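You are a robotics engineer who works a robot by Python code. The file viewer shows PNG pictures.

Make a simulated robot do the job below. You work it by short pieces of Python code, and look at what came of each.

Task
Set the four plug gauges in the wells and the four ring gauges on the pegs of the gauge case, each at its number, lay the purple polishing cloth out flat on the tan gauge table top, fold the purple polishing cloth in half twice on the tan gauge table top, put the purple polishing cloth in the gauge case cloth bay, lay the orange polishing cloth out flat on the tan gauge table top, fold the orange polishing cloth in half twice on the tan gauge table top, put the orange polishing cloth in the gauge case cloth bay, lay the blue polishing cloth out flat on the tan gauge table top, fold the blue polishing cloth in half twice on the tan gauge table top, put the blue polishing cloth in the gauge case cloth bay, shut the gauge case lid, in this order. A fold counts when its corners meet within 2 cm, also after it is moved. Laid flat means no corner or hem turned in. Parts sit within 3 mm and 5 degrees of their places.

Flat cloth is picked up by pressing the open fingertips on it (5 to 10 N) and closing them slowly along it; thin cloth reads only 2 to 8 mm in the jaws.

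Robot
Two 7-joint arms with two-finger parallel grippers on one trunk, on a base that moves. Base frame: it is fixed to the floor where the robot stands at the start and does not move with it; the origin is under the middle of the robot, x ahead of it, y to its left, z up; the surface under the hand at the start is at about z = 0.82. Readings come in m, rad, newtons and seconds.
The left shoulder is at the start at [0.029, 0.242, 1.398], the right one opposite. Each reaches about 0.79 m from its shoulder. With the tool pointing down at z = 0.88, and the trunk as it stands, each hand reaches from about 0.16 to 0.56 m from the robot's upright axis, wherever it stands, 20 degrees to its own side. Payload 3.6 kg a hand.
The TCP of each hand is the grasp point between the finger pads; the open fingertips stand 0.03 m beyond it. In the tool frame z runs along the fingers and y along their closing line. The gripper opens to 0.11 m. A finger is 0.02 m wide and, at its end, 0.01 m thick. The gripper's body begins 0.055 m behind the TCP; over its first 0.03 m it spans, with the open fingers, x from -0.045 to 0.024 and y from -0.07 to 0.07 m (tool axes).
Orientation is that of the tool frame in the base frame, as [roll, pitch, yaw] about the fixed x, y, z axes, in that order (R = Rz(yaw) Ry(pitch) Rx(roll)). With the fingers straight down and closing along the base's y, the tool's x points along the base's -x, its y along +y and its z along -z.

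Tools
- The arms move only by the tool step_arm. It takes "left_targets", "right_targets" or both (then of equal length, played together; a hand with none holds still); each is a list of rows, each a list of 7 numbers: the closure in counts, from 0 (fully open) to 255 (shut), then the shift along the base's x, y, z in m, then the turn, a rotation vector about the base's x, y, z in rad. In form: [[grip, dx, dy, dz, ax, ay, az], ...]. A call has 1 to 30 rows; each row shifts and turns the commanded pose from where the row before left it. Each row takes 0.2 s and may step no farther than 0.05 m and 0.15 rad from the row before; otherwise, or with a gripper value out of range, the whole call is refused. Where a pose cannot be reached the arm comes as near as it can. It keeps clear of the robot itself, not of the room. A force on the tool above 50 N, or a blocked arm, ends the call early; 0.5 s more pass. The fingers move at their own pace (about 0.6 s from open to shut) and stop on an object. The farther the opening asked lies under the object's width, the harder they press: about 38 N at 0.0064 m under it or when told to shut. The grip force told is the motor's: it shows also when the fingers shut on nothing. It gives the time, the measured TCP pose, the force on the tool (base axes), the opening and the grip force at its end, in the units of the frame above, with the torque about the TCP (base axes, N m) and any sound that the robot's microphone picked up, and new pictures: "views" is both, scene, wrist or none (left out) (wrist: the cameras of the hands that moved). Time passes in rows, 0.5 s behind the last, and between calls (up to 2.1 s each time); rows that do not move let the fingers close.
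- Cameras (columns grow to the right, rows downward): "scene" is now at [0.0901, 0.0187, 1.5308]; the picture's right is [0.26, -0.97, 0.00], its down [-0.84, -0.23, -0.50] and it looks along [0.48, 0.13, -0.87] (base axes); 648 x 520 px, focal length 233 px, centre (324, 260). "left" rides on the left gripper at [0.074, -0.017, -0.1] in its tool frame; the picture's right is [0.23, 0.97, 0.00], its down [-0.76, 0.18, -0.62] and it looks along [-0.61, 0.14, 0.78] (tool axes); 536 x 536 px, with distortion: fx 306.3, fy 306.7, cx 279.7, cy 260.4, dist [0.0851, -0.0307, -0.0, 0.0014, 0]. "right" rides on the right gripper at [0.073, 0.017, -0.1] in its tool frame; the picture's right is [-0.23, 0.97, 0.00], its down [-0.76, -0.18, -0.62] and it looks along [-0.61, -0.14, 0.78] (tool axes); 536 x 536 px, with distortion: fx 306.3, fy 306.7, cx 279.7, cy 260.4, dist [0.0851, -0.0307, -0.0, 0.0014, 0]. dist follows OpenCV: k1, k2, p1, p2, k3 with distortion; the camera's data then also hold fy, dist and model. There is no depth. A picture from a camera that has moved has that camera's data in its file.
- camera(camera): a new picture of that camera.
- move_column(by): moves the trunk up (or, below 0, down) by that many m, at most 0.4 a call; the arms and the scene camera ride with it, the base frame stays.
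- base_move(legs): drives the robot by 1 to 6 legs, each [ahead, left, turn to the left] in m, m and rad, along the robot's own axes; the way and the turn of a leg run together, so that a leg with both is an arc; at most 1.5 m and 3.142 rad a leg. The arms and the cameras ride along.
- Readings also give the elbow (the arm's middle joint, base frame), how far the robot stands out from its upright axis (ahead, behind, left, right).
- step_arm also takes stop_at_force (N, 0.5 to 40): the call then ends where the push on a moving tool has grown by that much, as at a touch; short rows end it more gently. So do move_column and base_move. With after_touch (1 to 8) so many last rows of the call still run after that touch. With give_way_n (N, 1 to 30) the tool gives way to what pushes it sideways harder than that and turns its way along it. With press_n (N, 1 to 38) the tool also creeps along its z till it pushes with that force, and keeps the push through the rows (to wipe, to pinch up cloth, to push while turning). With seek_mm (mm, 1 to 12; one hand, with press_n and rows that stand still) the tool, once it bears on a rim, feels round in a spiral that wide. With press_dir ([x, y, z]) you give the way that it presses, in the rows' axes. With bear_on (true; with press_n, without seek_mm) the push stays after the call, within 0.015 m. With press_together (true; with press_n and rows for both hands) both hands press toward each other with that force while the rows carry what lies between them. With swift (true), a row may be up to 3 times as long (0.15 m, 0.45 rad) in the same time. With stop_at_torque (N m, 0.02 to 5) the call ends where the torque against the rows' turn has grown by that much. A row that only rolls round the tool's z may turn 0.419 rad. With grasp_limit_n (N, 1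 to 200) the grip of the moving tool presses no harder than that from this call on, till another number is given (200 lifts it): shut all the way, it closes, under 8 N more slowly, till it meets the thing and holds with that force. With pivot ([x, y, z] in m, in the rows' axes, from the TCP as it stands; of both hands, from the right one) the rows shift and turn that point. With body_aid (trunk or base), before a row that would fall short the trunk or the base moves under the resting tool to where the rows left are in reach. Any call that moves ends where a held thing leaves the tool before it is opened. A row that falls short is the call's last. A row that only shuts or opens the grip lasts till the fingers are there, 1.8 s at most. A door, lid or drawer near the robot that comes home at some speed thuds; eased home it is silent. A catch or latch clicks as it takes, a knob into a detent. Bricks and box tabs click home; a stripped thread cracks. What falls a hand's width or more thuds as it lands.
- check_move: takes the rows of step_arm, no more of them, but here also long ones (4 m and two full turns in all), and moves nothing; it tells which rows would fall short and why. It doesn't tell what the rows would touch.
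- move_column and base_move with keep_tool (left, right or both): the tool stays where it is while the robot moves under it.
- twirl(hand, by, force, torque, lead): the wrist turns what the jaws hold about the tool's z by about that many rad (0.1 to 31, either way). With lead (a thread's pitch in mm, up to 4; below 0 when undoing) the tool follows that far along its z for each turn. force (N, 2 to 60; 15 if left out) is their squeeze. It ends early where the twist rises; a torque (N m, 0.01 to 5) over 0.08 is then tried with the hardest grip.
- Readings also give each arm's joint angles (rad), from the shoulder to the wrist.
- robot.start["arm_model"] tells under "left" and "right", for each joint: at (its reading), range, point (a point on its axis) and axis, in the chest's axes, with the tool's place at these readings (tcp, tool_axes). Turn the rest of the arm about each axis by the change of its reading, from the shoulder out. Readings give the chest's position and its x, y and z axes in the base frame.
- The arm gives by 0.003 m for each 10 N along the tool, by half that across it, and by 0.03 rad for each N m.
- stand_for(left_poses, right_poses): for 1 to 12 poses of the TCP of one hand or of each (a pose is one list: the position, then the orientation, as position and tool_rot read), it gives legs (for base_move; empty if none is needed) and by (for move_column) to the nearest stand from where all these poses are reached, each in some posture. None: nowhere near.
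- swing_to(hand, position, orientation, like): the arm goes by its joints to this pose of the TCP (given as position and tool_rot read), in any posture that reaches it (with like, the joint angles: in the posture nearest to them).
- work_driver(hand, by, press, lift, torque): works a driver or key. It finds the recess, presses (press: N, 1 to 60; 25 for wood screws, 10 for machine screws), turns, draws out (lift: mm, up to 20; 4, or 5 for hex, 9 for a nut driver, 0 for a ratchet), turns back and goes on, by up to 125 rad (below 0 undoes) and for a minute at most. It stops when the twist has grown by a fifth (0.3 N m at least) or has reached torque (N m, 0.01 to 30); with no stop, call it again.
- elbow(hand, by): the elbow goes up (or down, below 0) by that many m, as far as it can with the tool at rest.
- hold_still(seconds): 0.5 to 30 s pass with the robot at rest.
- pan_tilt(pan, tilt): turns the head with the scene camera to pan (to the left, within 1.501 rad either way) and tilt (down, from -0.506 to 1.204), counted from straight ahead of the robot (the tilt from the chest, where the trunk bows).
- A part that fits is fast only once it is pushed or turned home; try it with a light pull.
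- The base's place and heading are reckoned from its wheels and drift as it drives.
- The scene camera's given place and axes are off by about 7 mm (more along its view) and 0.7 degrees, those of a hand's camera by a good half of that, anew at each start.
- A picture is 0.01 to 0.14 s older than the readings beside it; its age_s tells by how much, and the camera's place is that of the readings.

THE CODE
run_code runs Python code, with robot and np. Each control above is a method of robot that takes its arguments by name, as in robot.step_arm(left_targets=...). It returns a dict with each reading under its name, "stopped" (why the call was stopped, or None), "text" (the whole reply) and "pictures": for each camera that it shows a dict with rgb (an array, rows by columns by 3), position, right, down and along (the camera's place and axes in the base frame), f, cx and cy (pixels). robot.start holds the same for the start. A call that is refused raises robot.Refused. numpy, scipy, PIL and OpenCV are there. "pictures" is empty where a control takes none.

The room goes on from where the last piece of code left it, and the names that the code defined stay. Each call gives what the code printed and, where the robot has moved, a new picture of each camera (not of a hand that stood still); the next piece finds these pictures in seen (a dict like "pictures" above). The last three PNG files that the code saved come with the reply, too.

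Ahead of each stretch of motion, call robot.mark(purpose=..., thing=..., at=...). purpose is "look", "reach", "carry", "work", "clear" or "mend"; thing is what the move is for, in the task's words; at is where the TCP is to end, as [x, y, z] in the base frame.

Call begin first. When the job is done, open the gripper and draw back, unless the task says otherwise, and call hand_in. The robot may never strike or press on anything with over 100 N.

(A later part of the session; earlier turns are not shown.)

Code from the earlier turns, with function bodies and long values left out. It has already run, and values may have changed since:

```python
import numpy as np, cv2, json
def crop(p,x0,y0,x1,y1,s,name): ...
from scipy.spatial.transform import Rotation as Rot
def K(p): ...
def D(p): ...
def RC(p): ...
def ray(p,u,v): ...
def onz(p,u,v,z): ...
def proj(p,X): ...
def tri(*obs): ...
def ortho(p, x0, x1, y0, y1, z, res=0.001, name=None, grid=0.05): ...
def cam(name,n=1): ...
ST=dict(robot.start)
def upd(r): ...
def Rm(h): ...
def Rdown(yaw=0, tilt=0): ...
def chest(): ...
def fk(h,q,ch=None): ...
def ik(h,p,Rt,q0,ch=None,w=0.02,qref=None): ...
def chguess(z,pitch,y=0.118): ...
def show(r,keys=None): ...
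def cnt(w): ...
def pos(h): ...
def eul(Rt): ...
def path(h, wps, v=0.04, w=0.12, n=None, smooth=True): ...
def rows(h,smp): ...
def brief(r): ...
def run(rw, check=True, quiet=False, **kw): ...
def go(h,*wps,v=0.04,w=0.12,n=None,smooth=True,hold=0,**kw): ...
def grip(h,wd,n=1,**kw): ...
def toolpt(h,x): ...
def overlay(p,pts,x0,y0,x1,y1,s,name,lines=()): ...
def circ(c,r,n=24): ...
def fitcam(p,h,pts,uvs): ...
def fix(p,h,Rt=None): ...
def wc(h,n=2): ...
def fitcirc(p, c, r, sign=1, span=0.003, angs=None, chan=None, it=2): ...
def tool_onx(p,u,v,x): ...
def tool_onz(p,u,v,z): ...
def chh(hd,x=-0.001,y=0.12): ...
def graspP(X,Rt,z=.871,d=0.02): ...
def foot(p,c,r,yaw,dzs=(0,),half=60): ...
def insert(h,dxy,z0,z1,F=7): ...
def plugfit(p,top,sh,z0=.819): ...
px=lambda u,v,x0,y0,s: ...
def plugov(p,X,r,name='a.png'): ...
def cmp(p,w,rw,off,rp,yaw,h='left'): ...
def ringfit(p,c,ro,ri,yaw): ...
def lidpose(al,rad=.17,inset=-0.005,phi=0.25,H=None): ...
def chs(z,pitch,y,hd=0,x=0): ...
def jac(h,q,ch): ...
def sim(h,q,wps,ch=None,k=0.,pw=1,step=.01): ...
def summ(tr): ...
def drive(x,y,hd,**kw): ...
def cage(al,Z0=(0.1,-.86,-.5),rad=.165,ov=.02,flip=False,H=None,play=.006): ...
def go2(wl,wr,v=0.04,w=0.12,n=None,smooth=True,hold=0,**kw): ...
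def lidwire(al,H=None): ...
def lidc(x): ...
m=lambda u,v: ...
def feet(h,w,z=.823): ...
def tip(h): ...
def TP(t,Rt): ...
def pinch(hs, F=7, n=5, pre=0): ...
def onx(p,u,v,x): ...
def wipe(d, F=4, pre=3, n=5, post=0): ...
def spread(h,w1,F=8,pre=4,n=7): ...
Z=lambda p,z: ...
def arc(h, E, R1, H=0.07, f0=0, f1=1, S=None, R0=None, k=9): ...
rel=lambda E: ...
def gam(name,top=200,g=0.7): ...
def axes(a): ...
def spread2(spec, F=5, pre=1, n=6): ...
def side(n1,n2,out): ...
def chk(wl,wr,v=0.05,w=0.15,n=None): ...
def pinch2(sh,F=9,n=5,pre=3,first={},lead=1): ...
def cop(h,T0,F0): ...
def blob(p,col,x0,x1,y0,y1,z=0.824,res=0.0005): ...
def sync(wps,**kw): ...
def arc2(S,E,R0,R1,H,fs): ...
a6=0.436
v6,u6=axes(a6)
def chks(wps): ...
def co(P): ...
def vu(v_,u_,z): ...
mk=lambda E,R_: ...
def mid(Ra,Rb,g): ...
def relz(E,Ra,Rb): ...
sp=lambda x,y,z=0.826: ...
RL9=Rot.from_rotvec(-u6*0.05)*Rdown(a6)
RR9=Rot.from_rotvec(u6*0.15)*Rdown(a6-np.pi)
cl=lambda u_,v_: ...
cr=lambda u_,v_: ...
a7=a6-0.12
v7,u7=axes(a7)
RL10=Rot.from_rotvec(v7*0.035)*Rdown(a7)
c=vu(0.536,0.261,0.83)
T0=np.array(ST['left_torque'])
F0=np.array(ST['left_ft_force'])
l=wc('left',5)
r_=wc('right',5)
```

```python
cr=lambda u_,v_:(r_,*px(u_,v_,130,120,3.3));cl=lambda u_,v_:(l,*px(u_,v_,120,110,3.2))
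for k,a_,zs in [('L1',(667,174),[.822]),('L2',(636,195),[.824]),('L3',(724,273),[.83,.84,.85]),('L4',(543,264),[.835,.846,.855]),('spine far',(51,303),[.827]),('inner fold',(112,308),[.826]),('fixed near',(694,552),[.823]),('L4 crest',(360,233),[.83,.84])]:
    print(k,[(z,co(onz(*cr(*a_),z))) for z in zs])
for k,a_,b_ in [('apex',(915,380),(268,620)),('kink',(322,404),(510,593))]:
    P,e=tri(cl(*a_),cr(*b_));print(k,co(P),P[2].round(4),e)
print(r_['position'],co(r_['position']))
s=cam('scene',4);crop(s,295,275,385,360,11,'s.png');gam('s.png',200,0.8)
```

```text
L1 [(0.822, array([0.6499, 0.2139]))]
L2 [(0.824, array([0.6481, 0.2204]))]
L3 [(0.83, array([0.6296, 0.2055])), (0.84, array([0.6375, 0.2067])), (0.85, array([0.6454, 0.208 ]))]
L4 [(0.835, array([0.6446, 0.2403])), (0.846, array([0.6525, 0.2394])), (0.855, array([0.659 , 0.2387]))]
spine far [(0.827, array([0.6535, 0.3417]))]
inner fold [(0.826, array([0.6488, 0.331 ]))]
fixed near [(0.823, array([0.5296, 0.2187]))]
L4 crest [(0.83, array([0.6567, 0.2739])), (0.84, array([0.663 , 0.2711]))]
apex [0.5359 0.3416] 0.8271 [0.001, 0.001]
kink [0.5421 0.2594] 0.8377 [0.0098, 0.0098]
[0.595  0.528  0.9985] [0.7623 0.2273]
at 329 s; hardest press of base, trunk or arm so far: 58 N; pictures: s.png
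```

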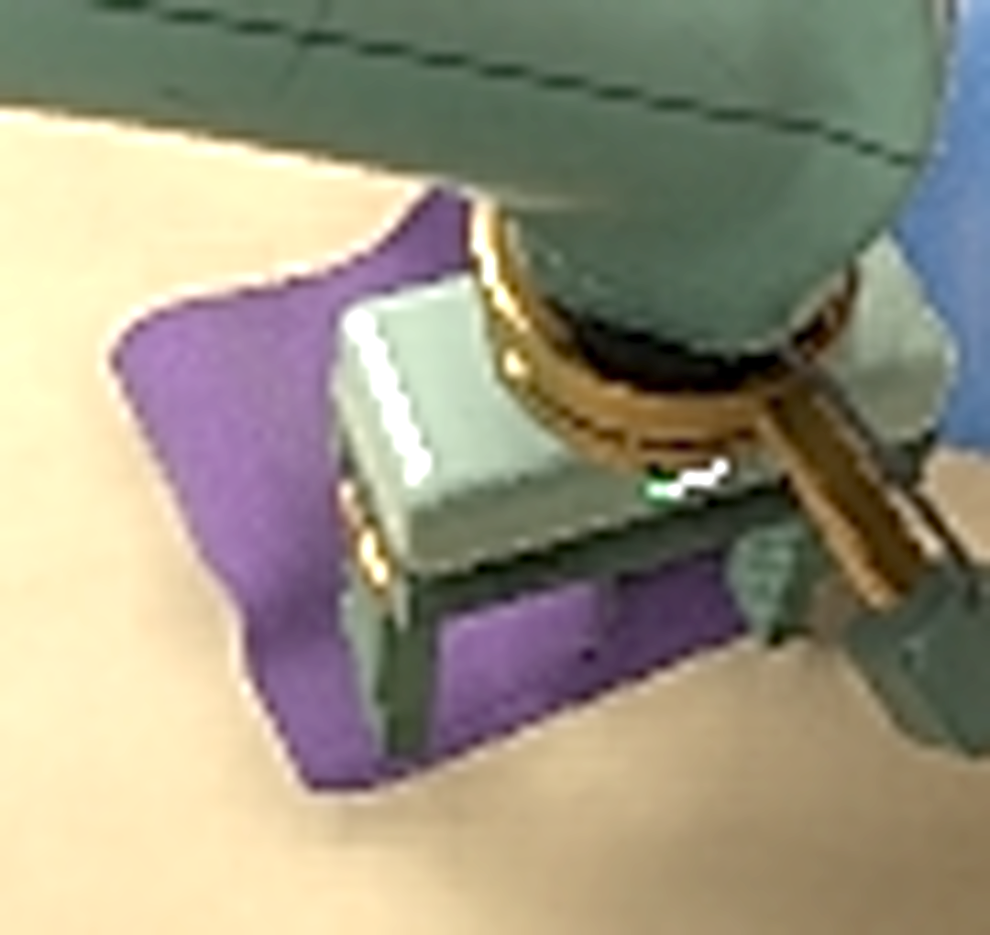

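```python
RR10=Rot.from_rotvec(u6*0.08)*Rdown(a6-np.pi)
w0=0.046
c0=vu(0.641,0.211+0.0236,0.850);c1=vu(0.641,0.219+0.0236,0.829)
robot.mark(purpose='mend',thing='purple polishing cloth',at=list(TP(c1,RR10)))
r=go('right',(TP(c0+[0,0,.012],RR10),RR10,w0),(TP(c0,RR10),RR10,w0),v=0.015,quiet=True)
r_=wc('right',5);crop(r_,170,120,400,320,4.2,'r.png');gam('r.png',210,0.8)
```

```text
at 330 s; hardest press of base, trunk or arm so far: 58 N; pictures: scene, right, r.png
```

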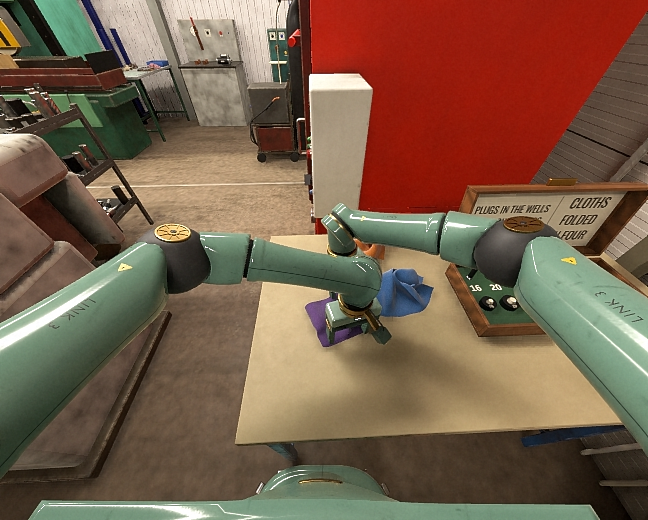

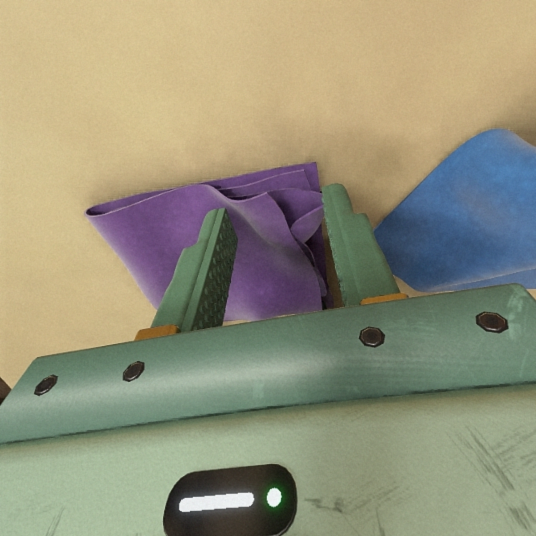

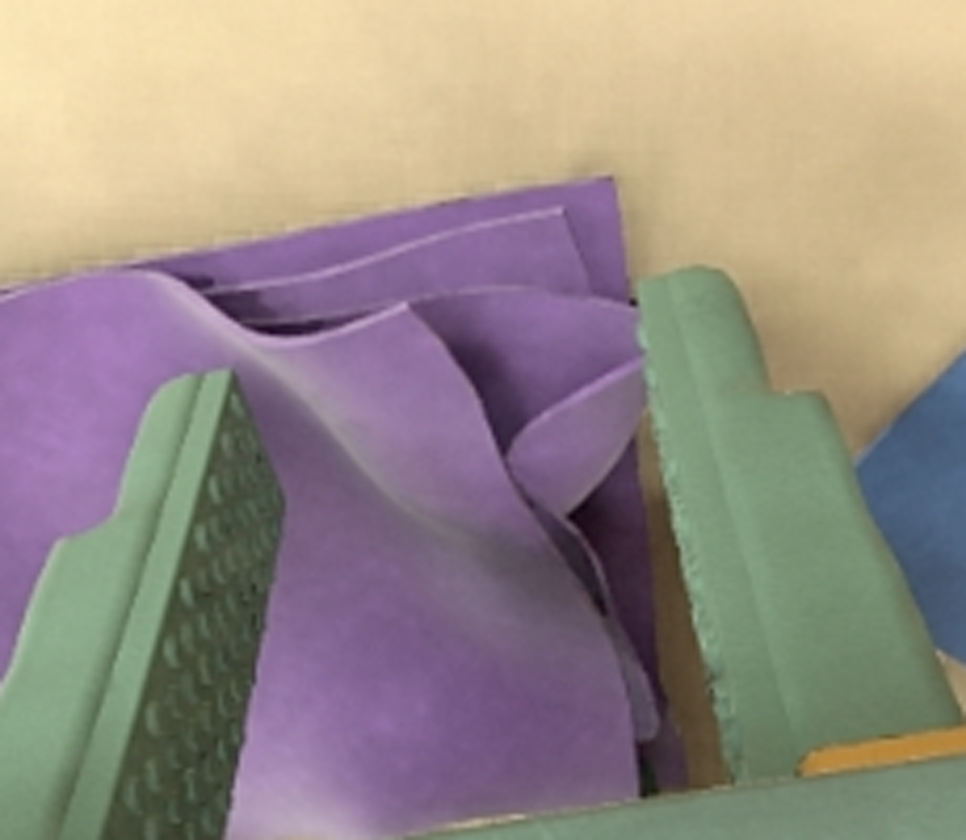

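```python
r=go('right',(TP(c0+[0,0,-.008]+0.001*u6,RR10),RR10,w0),(TP(c1+0.001*u6,RR10),RR10,w0),v=0.007,quiet=True)
r_=wc('right',5);crop(r_,170,120,400,320,4.2,'r0.png');gam('r0.png',210,0.8)
```

```text
at 332 s; hardest press of base, trunk or arm so far: 58 N; pictures: scene, right, r0.png
```

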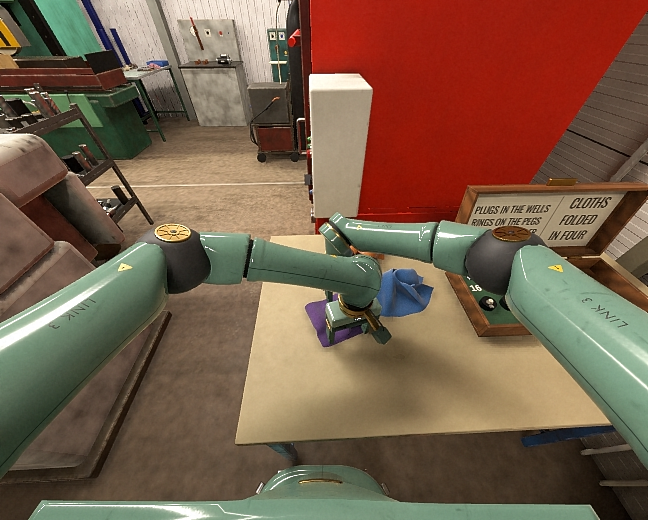

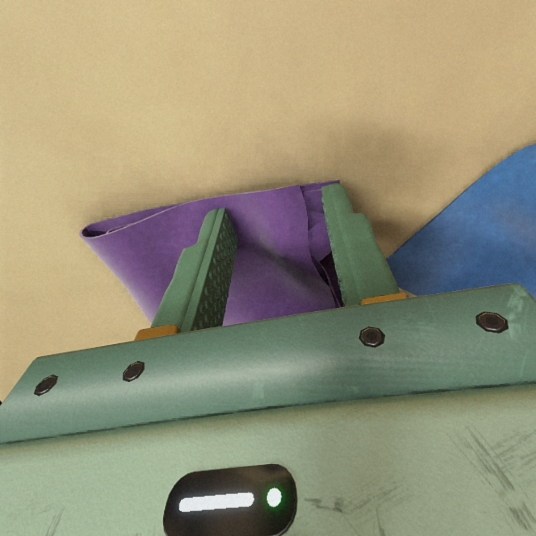

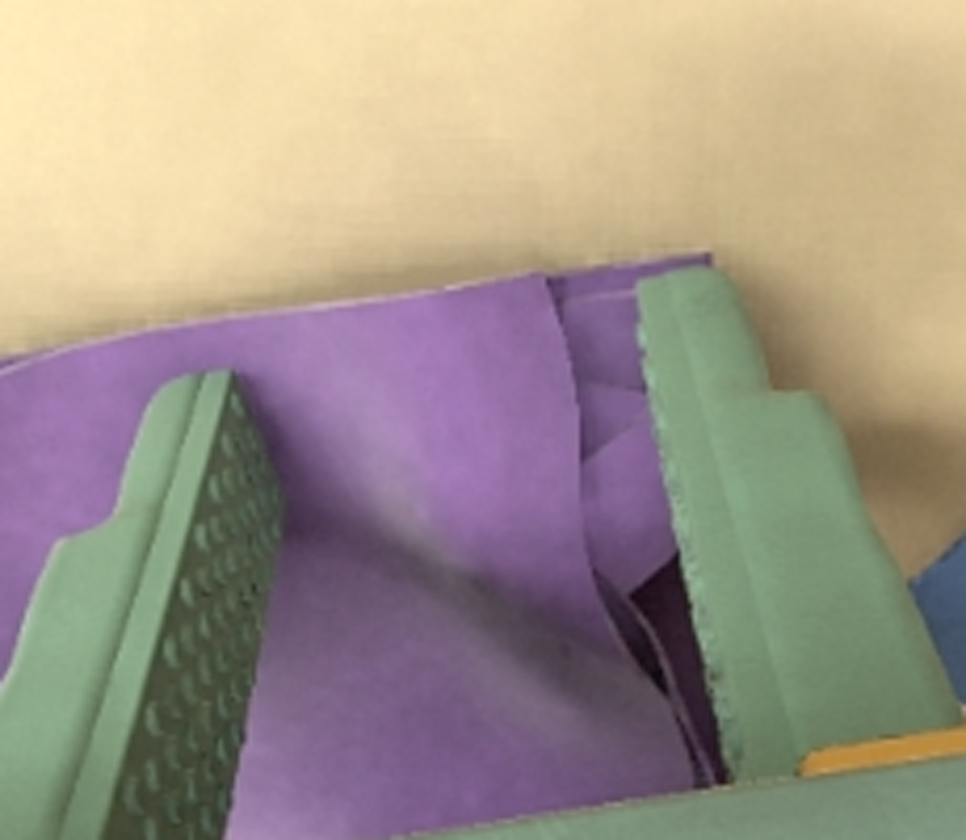

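```python
tr=tip('right').copy();tl=tip('left').copy()
RR11=Rot.from_rotvec(v6*0.04)*Rot.from_rotvec(u6*0.02)*Rdown(a6-np.pi)
for le in (0.25,0.35,0.45):
    RL11=Rot.from_rotvec(-u6*le)*Rdown(a6-0.05)
    c=vu(0.559,0.233,0.828+0.011*np.sin(le))
    wl=[(TP(tl+[0,0,.02],RL10),RL10,0.078),(TP(c+[0,0,.022],RL11),RL11,0.0),(TP(c,RL11),RL11,0.0)]
    wr=[(TP(tr-0.002*v6+[0,0,.001],RR11),RR11,w0)]
    print(le,chk(wl,wr,v=0.015))
```

```text
0.25 (8, 'left hand would fall short: row 2, 3, 4, 5 (row 2: the arm would meet the other arm; short by 0.011 m and 0.0 rad; the last pose is in reach with the trunk moved by -0.05 m; with body_aid the robot looks for a place from which the rows are in reach)')
0.35 (8, 'left hand would fall short: row 2 (row 2: the arm would meet the other arm; short by 0.011 m and 0.0 rad; another posture of the arm reaches the last pose; with body_aid the robot looks for a place from which the rows are in reach)')
0.45 (8, 'left hand would fall short: row 2 (row 2: the arm would meet the other arm; short by 0.009 m and 0.0 rad; another posture of the arm reaches the last pose; with body_aid the robot looks for a place from which the rows are in reach)')
at 332 s; hardest press of base, trunk or arm so far: 58 N; pictures: scene
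```

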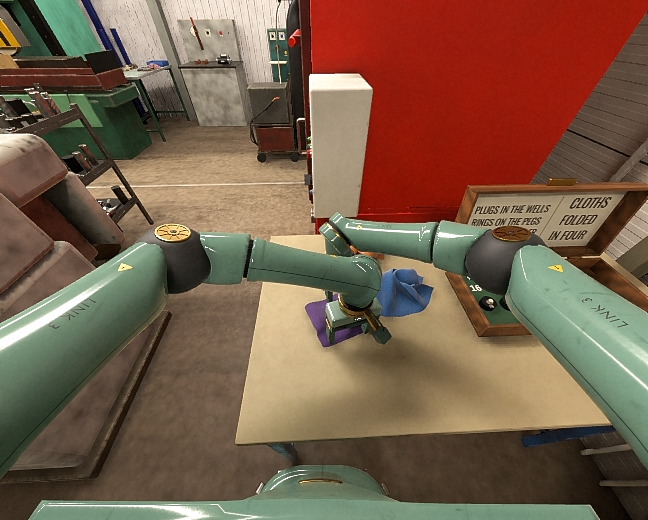

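```python
le=0.35;RL11=Rot.from_rotvec(-u6*le)*Rdown(a6-0.05)
c=vu(0.559,0.233,0.829+0.011*np.sin(le))
wl=[(TP(tl+[0,0,.02],mid(RL10,RL11,.5)),mid(RL10,RL11,.5),0.078),(TP(c+[0,0,.022],RL11),RL11,0.0),(TP(c,RL11),RL11,0.0)]
wr=[(TP(tr-0.002*v6+[0,0,.001],RR11),RR11,w0)]
robot.mark(purpose='mend',thing='purple polishing cloth',at=list(TP(c,RL11)))
r=go2(wl,wr,v=0.015,quiet=True)
l=wc('left',5);r_=wc('right',5)
crop(l,170,110,420,320,3.8,'l.png');gam('l.png',170);crop(r_,170,120,400,320,4.2,'r.png');gam('r.png',210,0.8)
```

```text
at 334 s; hardest press of base, trunk or arm so far: 58 N; pictures: scene, right, left, l.png, r.png
```

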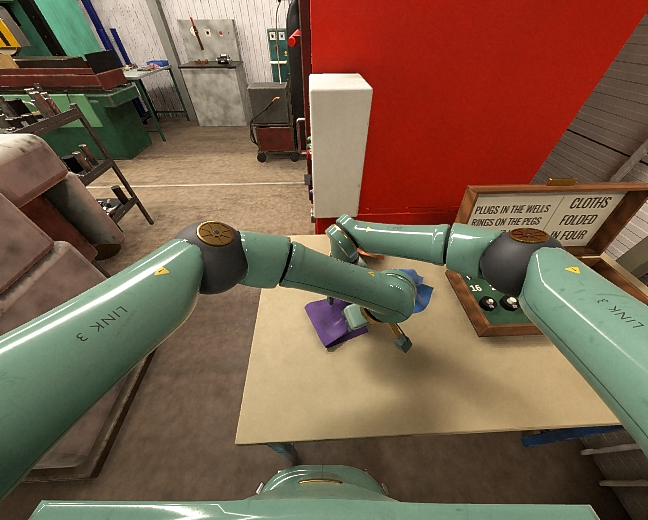

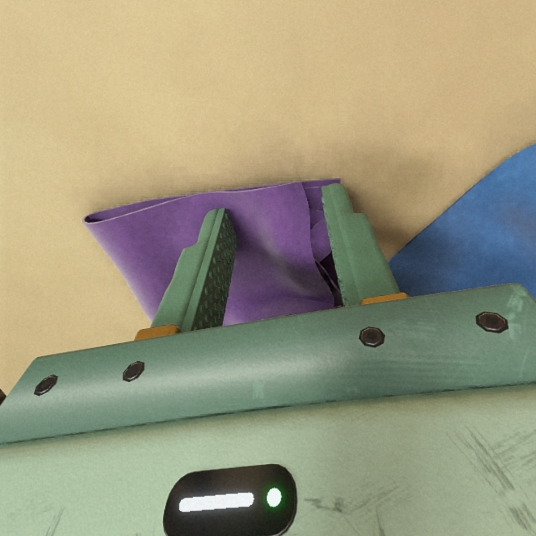

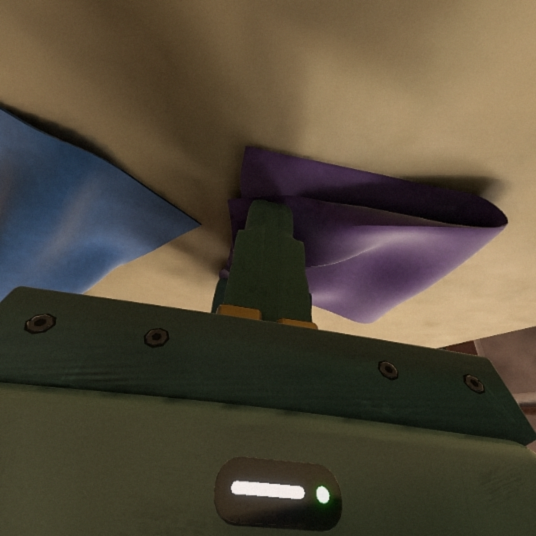

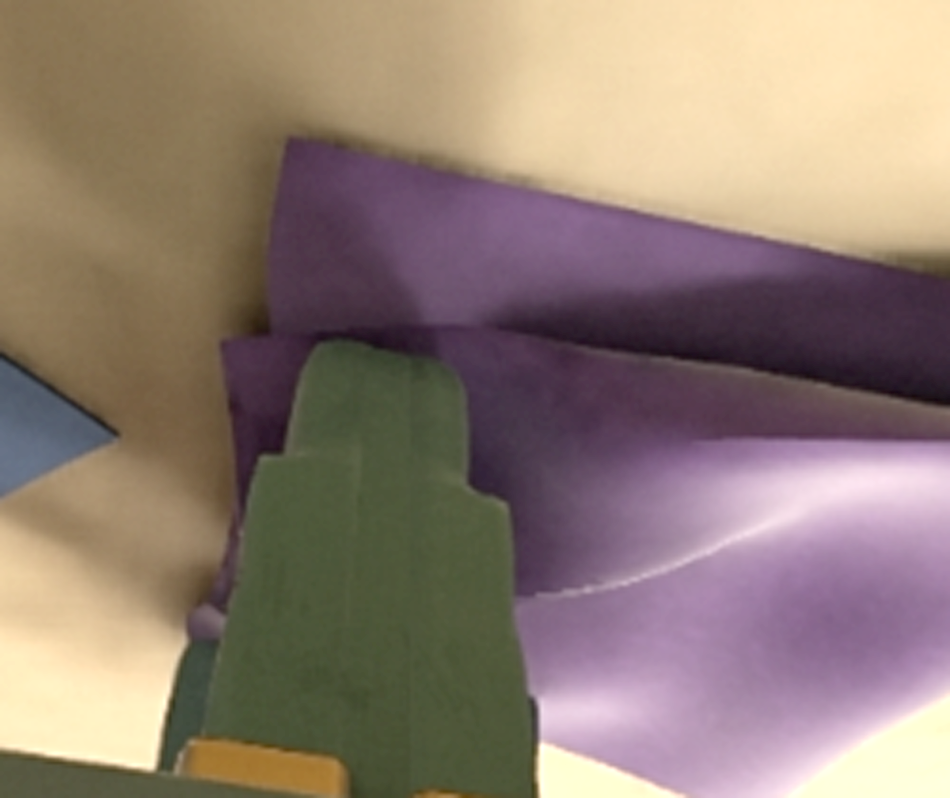

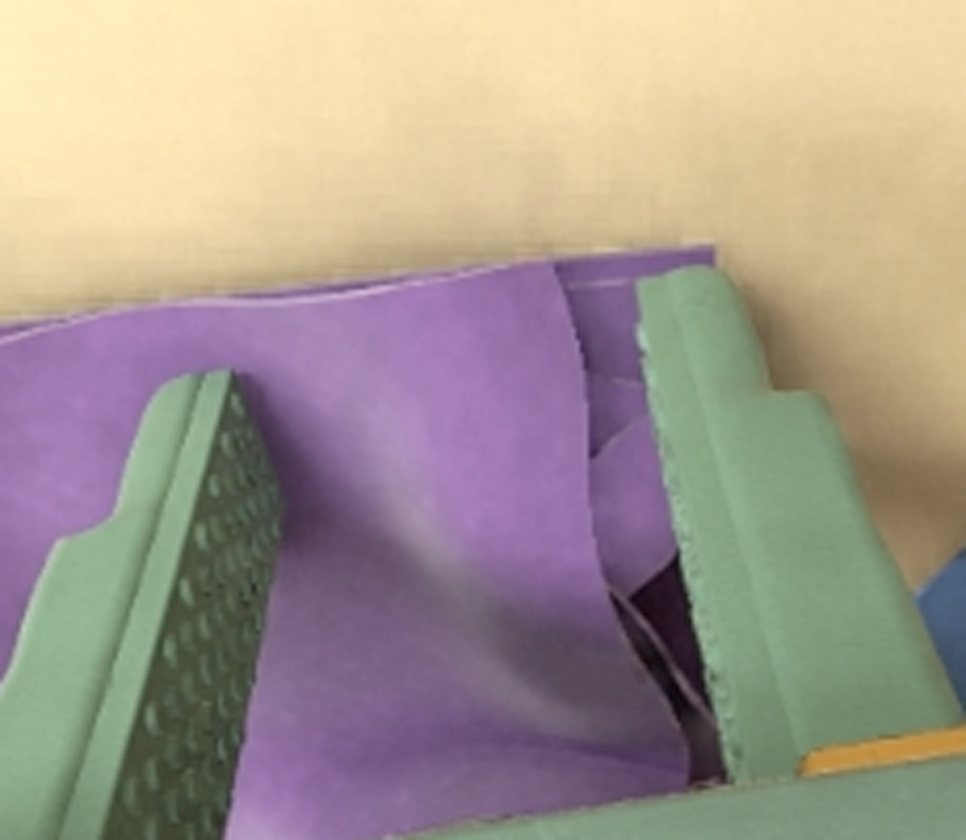

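```python
r=wipe({'left':(-0.017*v6+0.004*u6)[:2],'right':(0.015*v6+0.006*u6)[:2]},F=3.5,pre=4,n=6)
l=wc('left',5);r_=wc('right',5)
crop(l,170,110,520,340,2.8,'l.png');gam('l.png',170);crop(r_,170,120,400,320,4.2,'r.png');gam('r.png',210,0.8)
```

```text
t 336.0
 left p [0.3843, 0.441, 0.857] rot [3.119, 0.353, -2.752] F [2.0, 0.8, 6.2] w 0.0000 gf 26.2 elbow [0.31 0.67 1.16] q [ 1.6 -0.3 -2.   1.3  1.7 -1.6  2.6]
 right p [0.4881, 0.5016, 0.8569] rot [-3.098, 0.028, 0.44] F [-0.5, -0.5, 0.9] w 0.0447 gf 0.1 elbow [0.32 0.29 1.14] q [ 1.5  0.1 -1.8  1.1 -2.   1.5  0.1]
 >> left joints allow a turn about the tool's z of: [5.585, -0.524]
 >> right joints allow a turn about the tool's z of: [2.967, -3.142]
at 336 s; hardest press of base, trunk or arm so far: 58 N; pictures: scene, right, left, l.png, r.png
```

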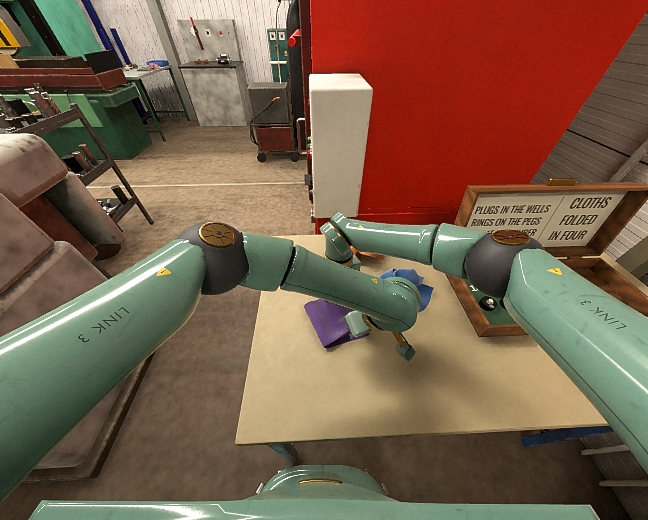

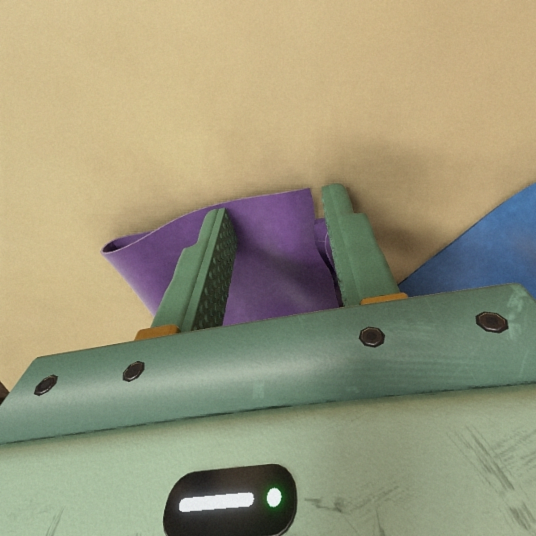

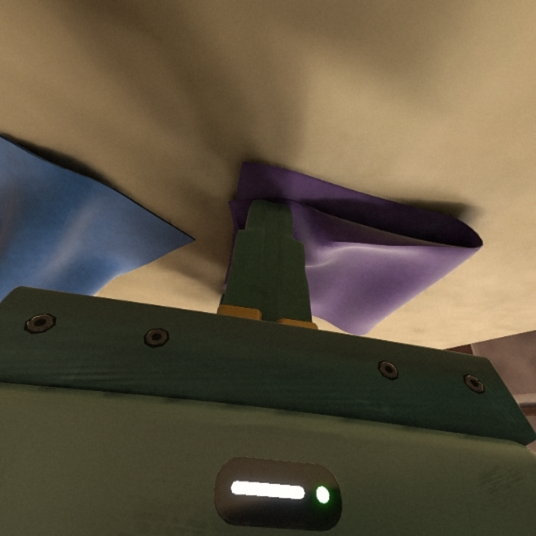

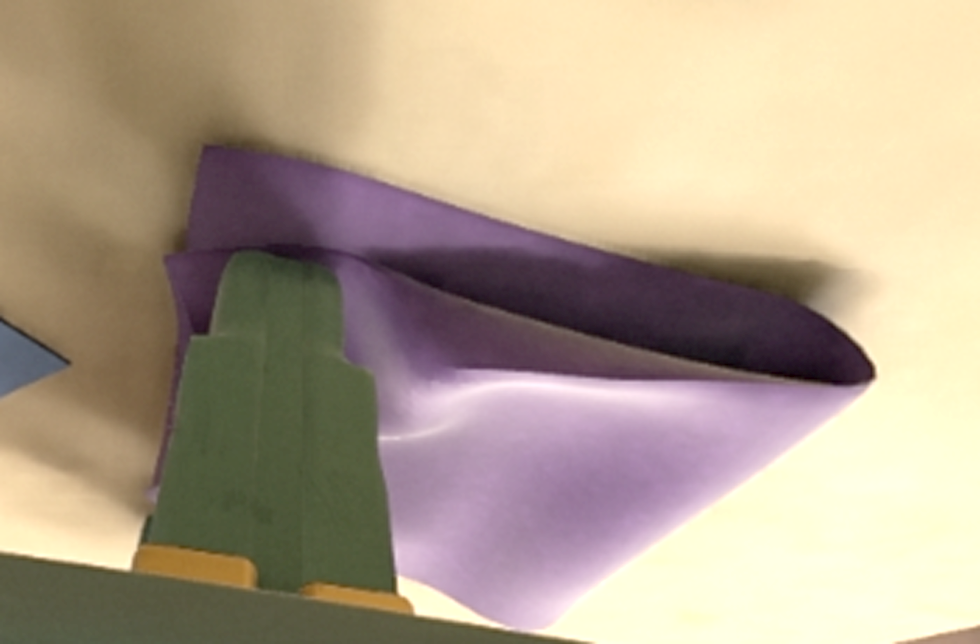

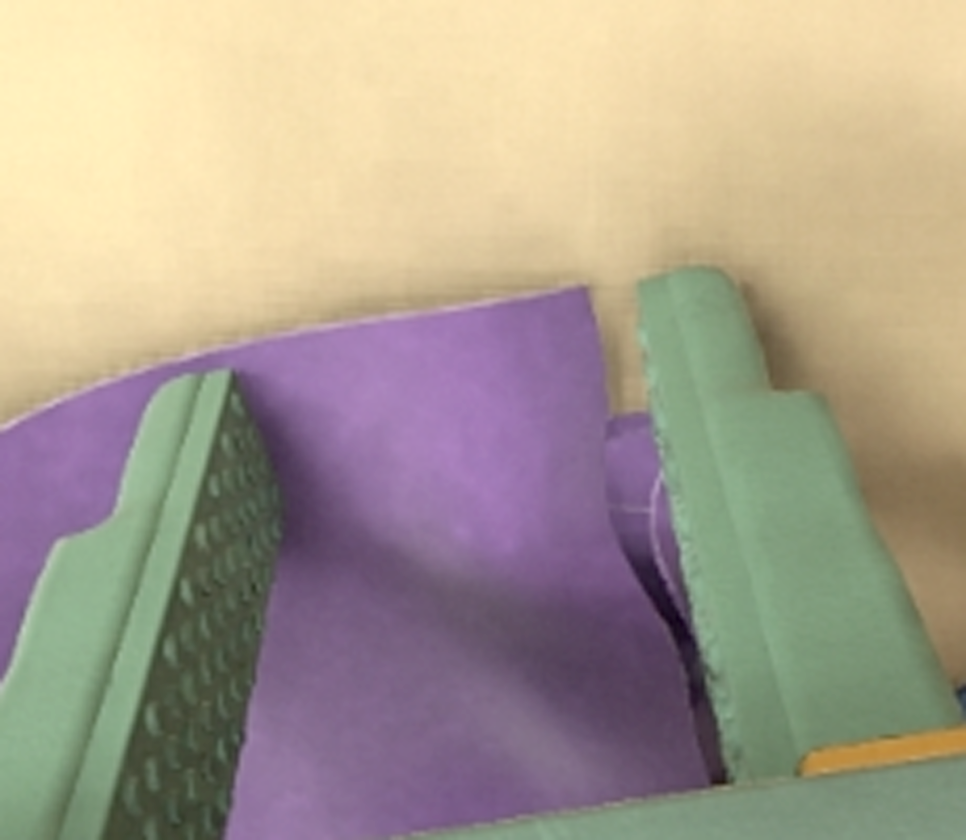

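```python
robot.mark(purpose='mend',thing='purple polishing cloth',at=list(vu(0.66,0.26,0.905)))
tr=tip('right').copy();tl=tip('left').copy()
RL12=Rot.from_rotvec(-u6*0.25)*Rdown(a6-0.05)
r=go2([(TP(tl+[0,0,.02],RL11),RL11,0.0),(vu(0.515,0.26,0.905),RL12,0.07)],[(TP(tr+[0,0,.02],RR11),RR11,w0),(vu(0.655,0.26,0.915),RR10,0.075)],v=0.02,quiet=True)
l=wc('left',5);r_=wc('right',5);s=cam('scene',4)
crop(l,150,110,420,320,3.6,'l.png');gam('l.png',170);crop(r_,150,110,420,320,3.6,'r.png');gam('r.png',210,0.8);crop(s,295,275,385,360,11,'s.png');gam('s.png',200,0.8)
```

```text
at 338 s; hardest press of base, trunk or arm so far: 58 N; pictures: scene, right, left, l.png, r.png, s.png
```

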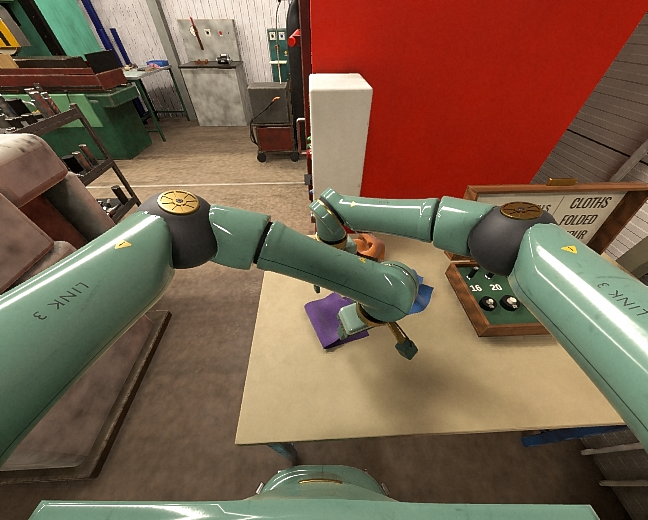

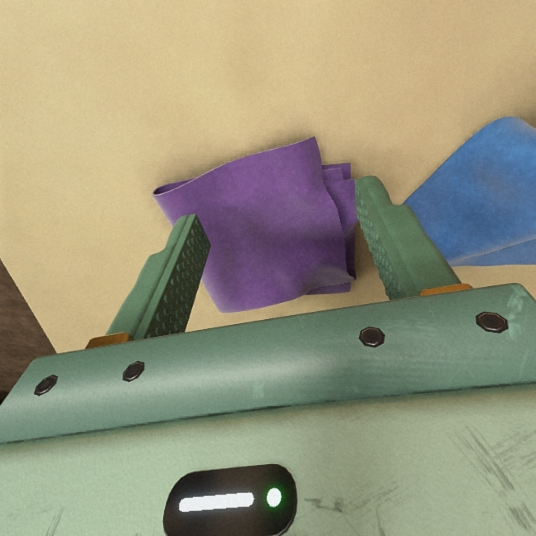

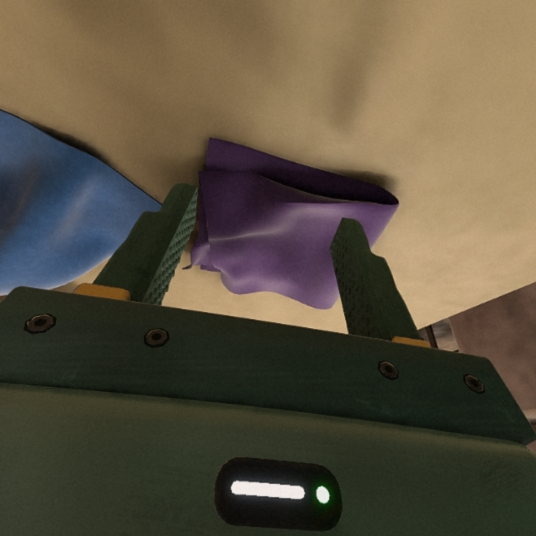

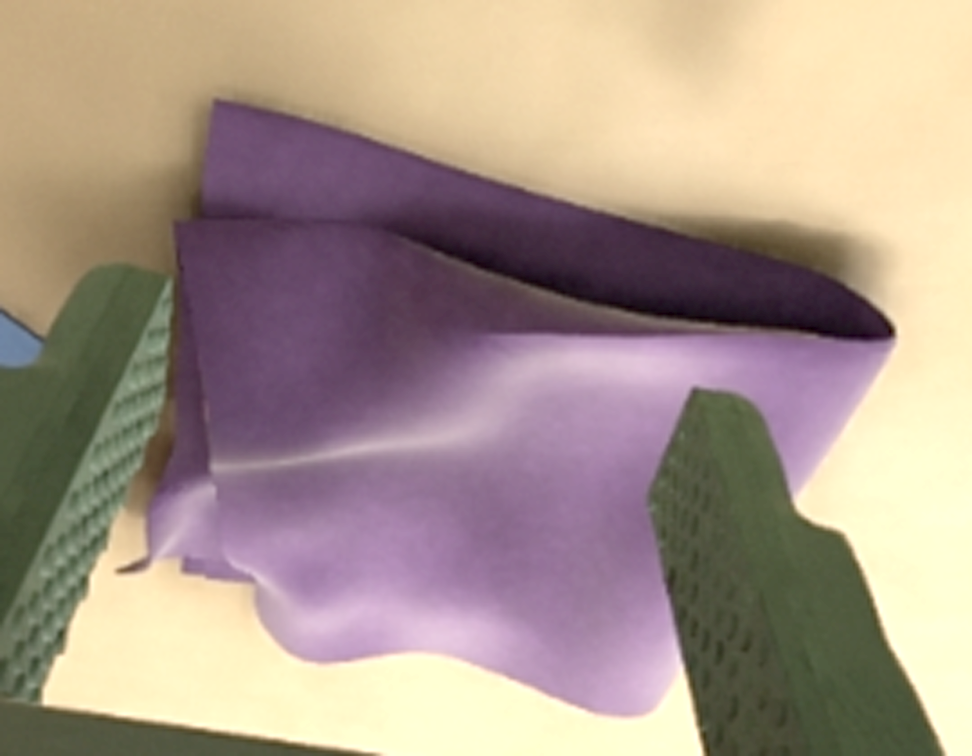

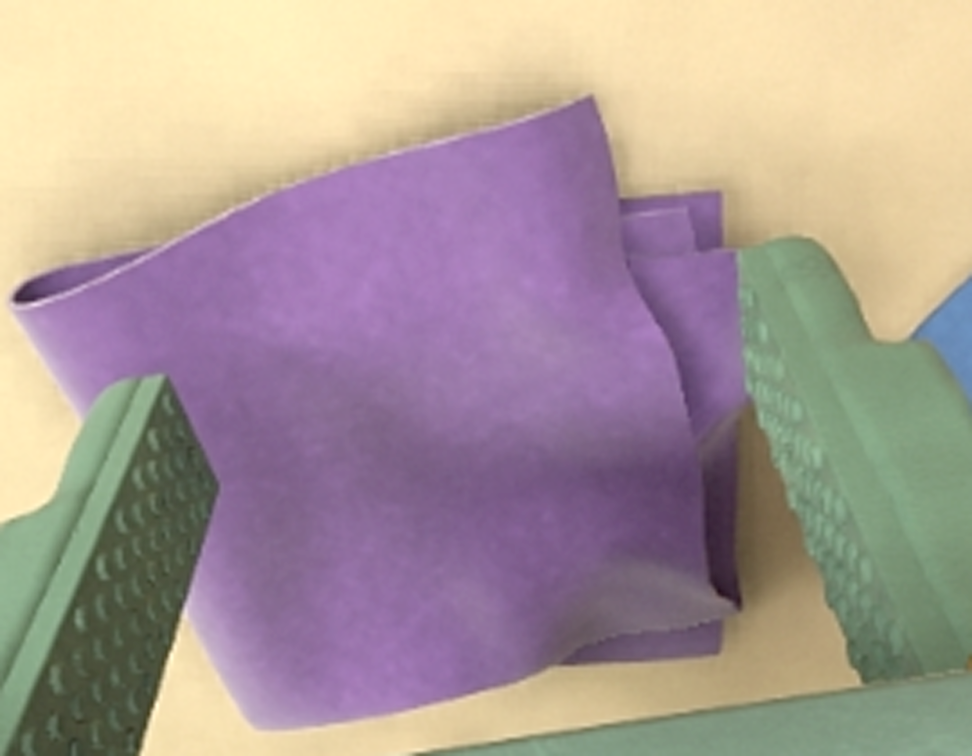

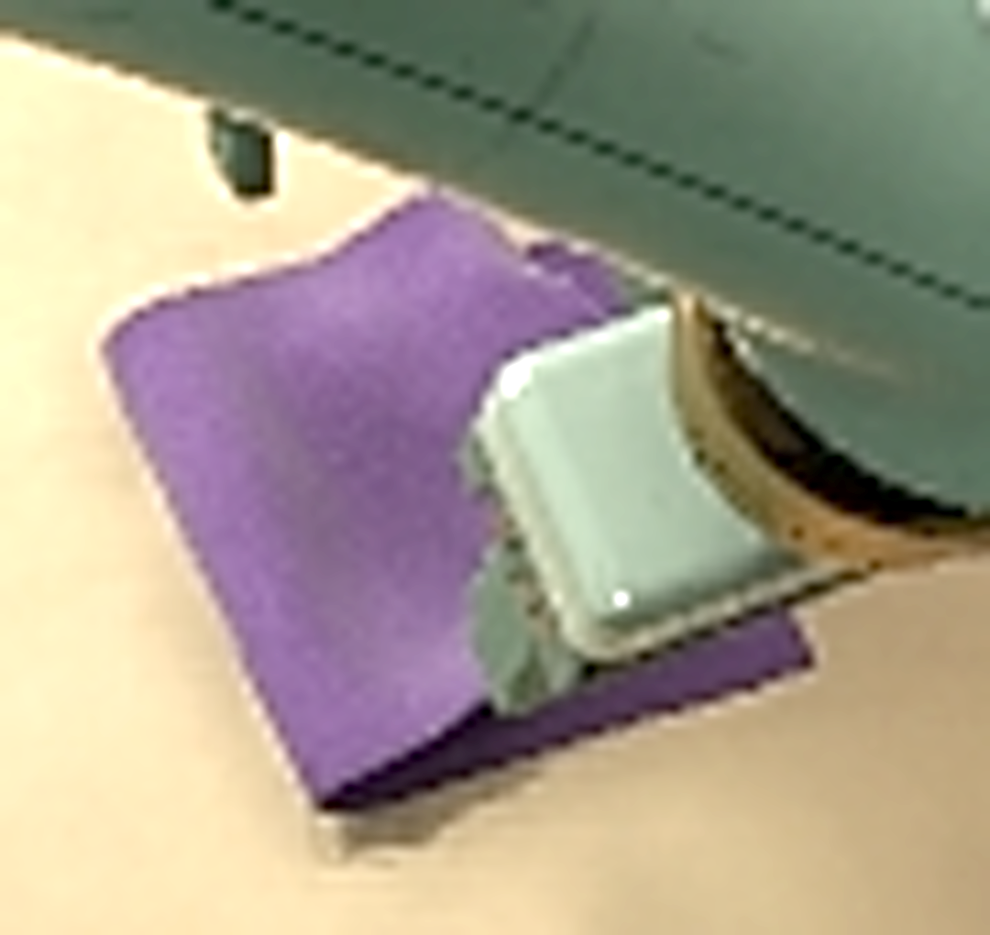

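```python
cl=lambda u_,v_:(l,*px(u_,v_,150,110,3.6));cr=lambda u_,v_:(r_,*px(u_,v_,150,110,3.6))
for k,a_,b_ in [('moved near',(175,222),(741,608)),('fixed near',(215,100),(720,653)),('apex',(895,335),(258,728)),('L4',(255,590),(594,95)),('L1',(183,573),(721,192)),('spine far',(655,708),(10,301))]:
    P,e=tri(cl(*a_),cr(*b_));print(k,co(P),P[2].round(4),e)
print('L4 scene',tri(cr(594,95),(s,*px(432,186,295,275,11))))
for z in(.825,.83,.835,.84): print('L3',z,co(onz(*cl(116,572),z)))
print('L2',co(onz(*cr(686,208),.824)),'L1',co(onz(*cr(721,192),.822)))
```

```text
moved near [0.5366 0.2184] 0.827 [0.0014, 0.0014]
fixed near [0.5162 0.2243] 0.8222 [0.0012, 0.0012]
apex [0.5305 0.341 ] 0.8339 [0.001, 0.001]
L4 [0.6588 0.2329] 0.8159 [0.0024, 0.0024]
L1 [0.6411 0.2156] 0.8256 [0.0011, 0.0011]
spine far [0.6565 0.3381] 0.8383 [0.0011, 0.0011]
L4 scene (array([0.5022, 0.5004, 0.8298]), [0.0059, 0.0059])
L3 0.825 [0.6454 0.1982]
L3 0.83 [0.638  0.1999]
L3 0.835 [0.6306 0.2017]
L3 0.84 [0.6231 0.2034]
L2 [0.639  0.2227] L1 [0.6394 0.2162]
at 338 s; hardest press of base, trunk or arm so far: 58 N; pictures: none, as the robot has not moved
```

```python
Rs=Rot.from_rotvec(-v6*0.10)*Rdown(a6-np.pi)
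cs=vu(0.592,0.3255,0.829)
robot.mark(purpose='mend',thing='purple polishing cloth',at=list(TP(cs,Rs)))
wl=[([0.33,0.50,0.95],Rdown(0.2),0.05),([0.30,0.68,0.98],Rdown(-0.5),0.04),([0.30,0.76,0.98],Rdown(-0.9),0.04)]
wr=[(vu(0.655,0.275,0.92),RR10,0.06),(vu(0.64,0.30,0.915),Rs,0.045),(TP(cs+[0,0,.04],Rs),Rs,0.044)]
r=go2(wl,wr,v=0.045,quiet=True)
r_=wc('right',4);s=cam('scene',4)
overlay(r_,[],150,90,420,320,3.6,'r.png',feet('right',ST['right_width'],0.824));gam('r.png',210,0.8);ortho(s,0.28,0.55,0.38,0.68,0.826,0.0003,'s.png')
```

```text
at 341 s; hardest press of base, trunk or arm so far: 58 N; pictures: scene, right, left, r.png, s.png
```

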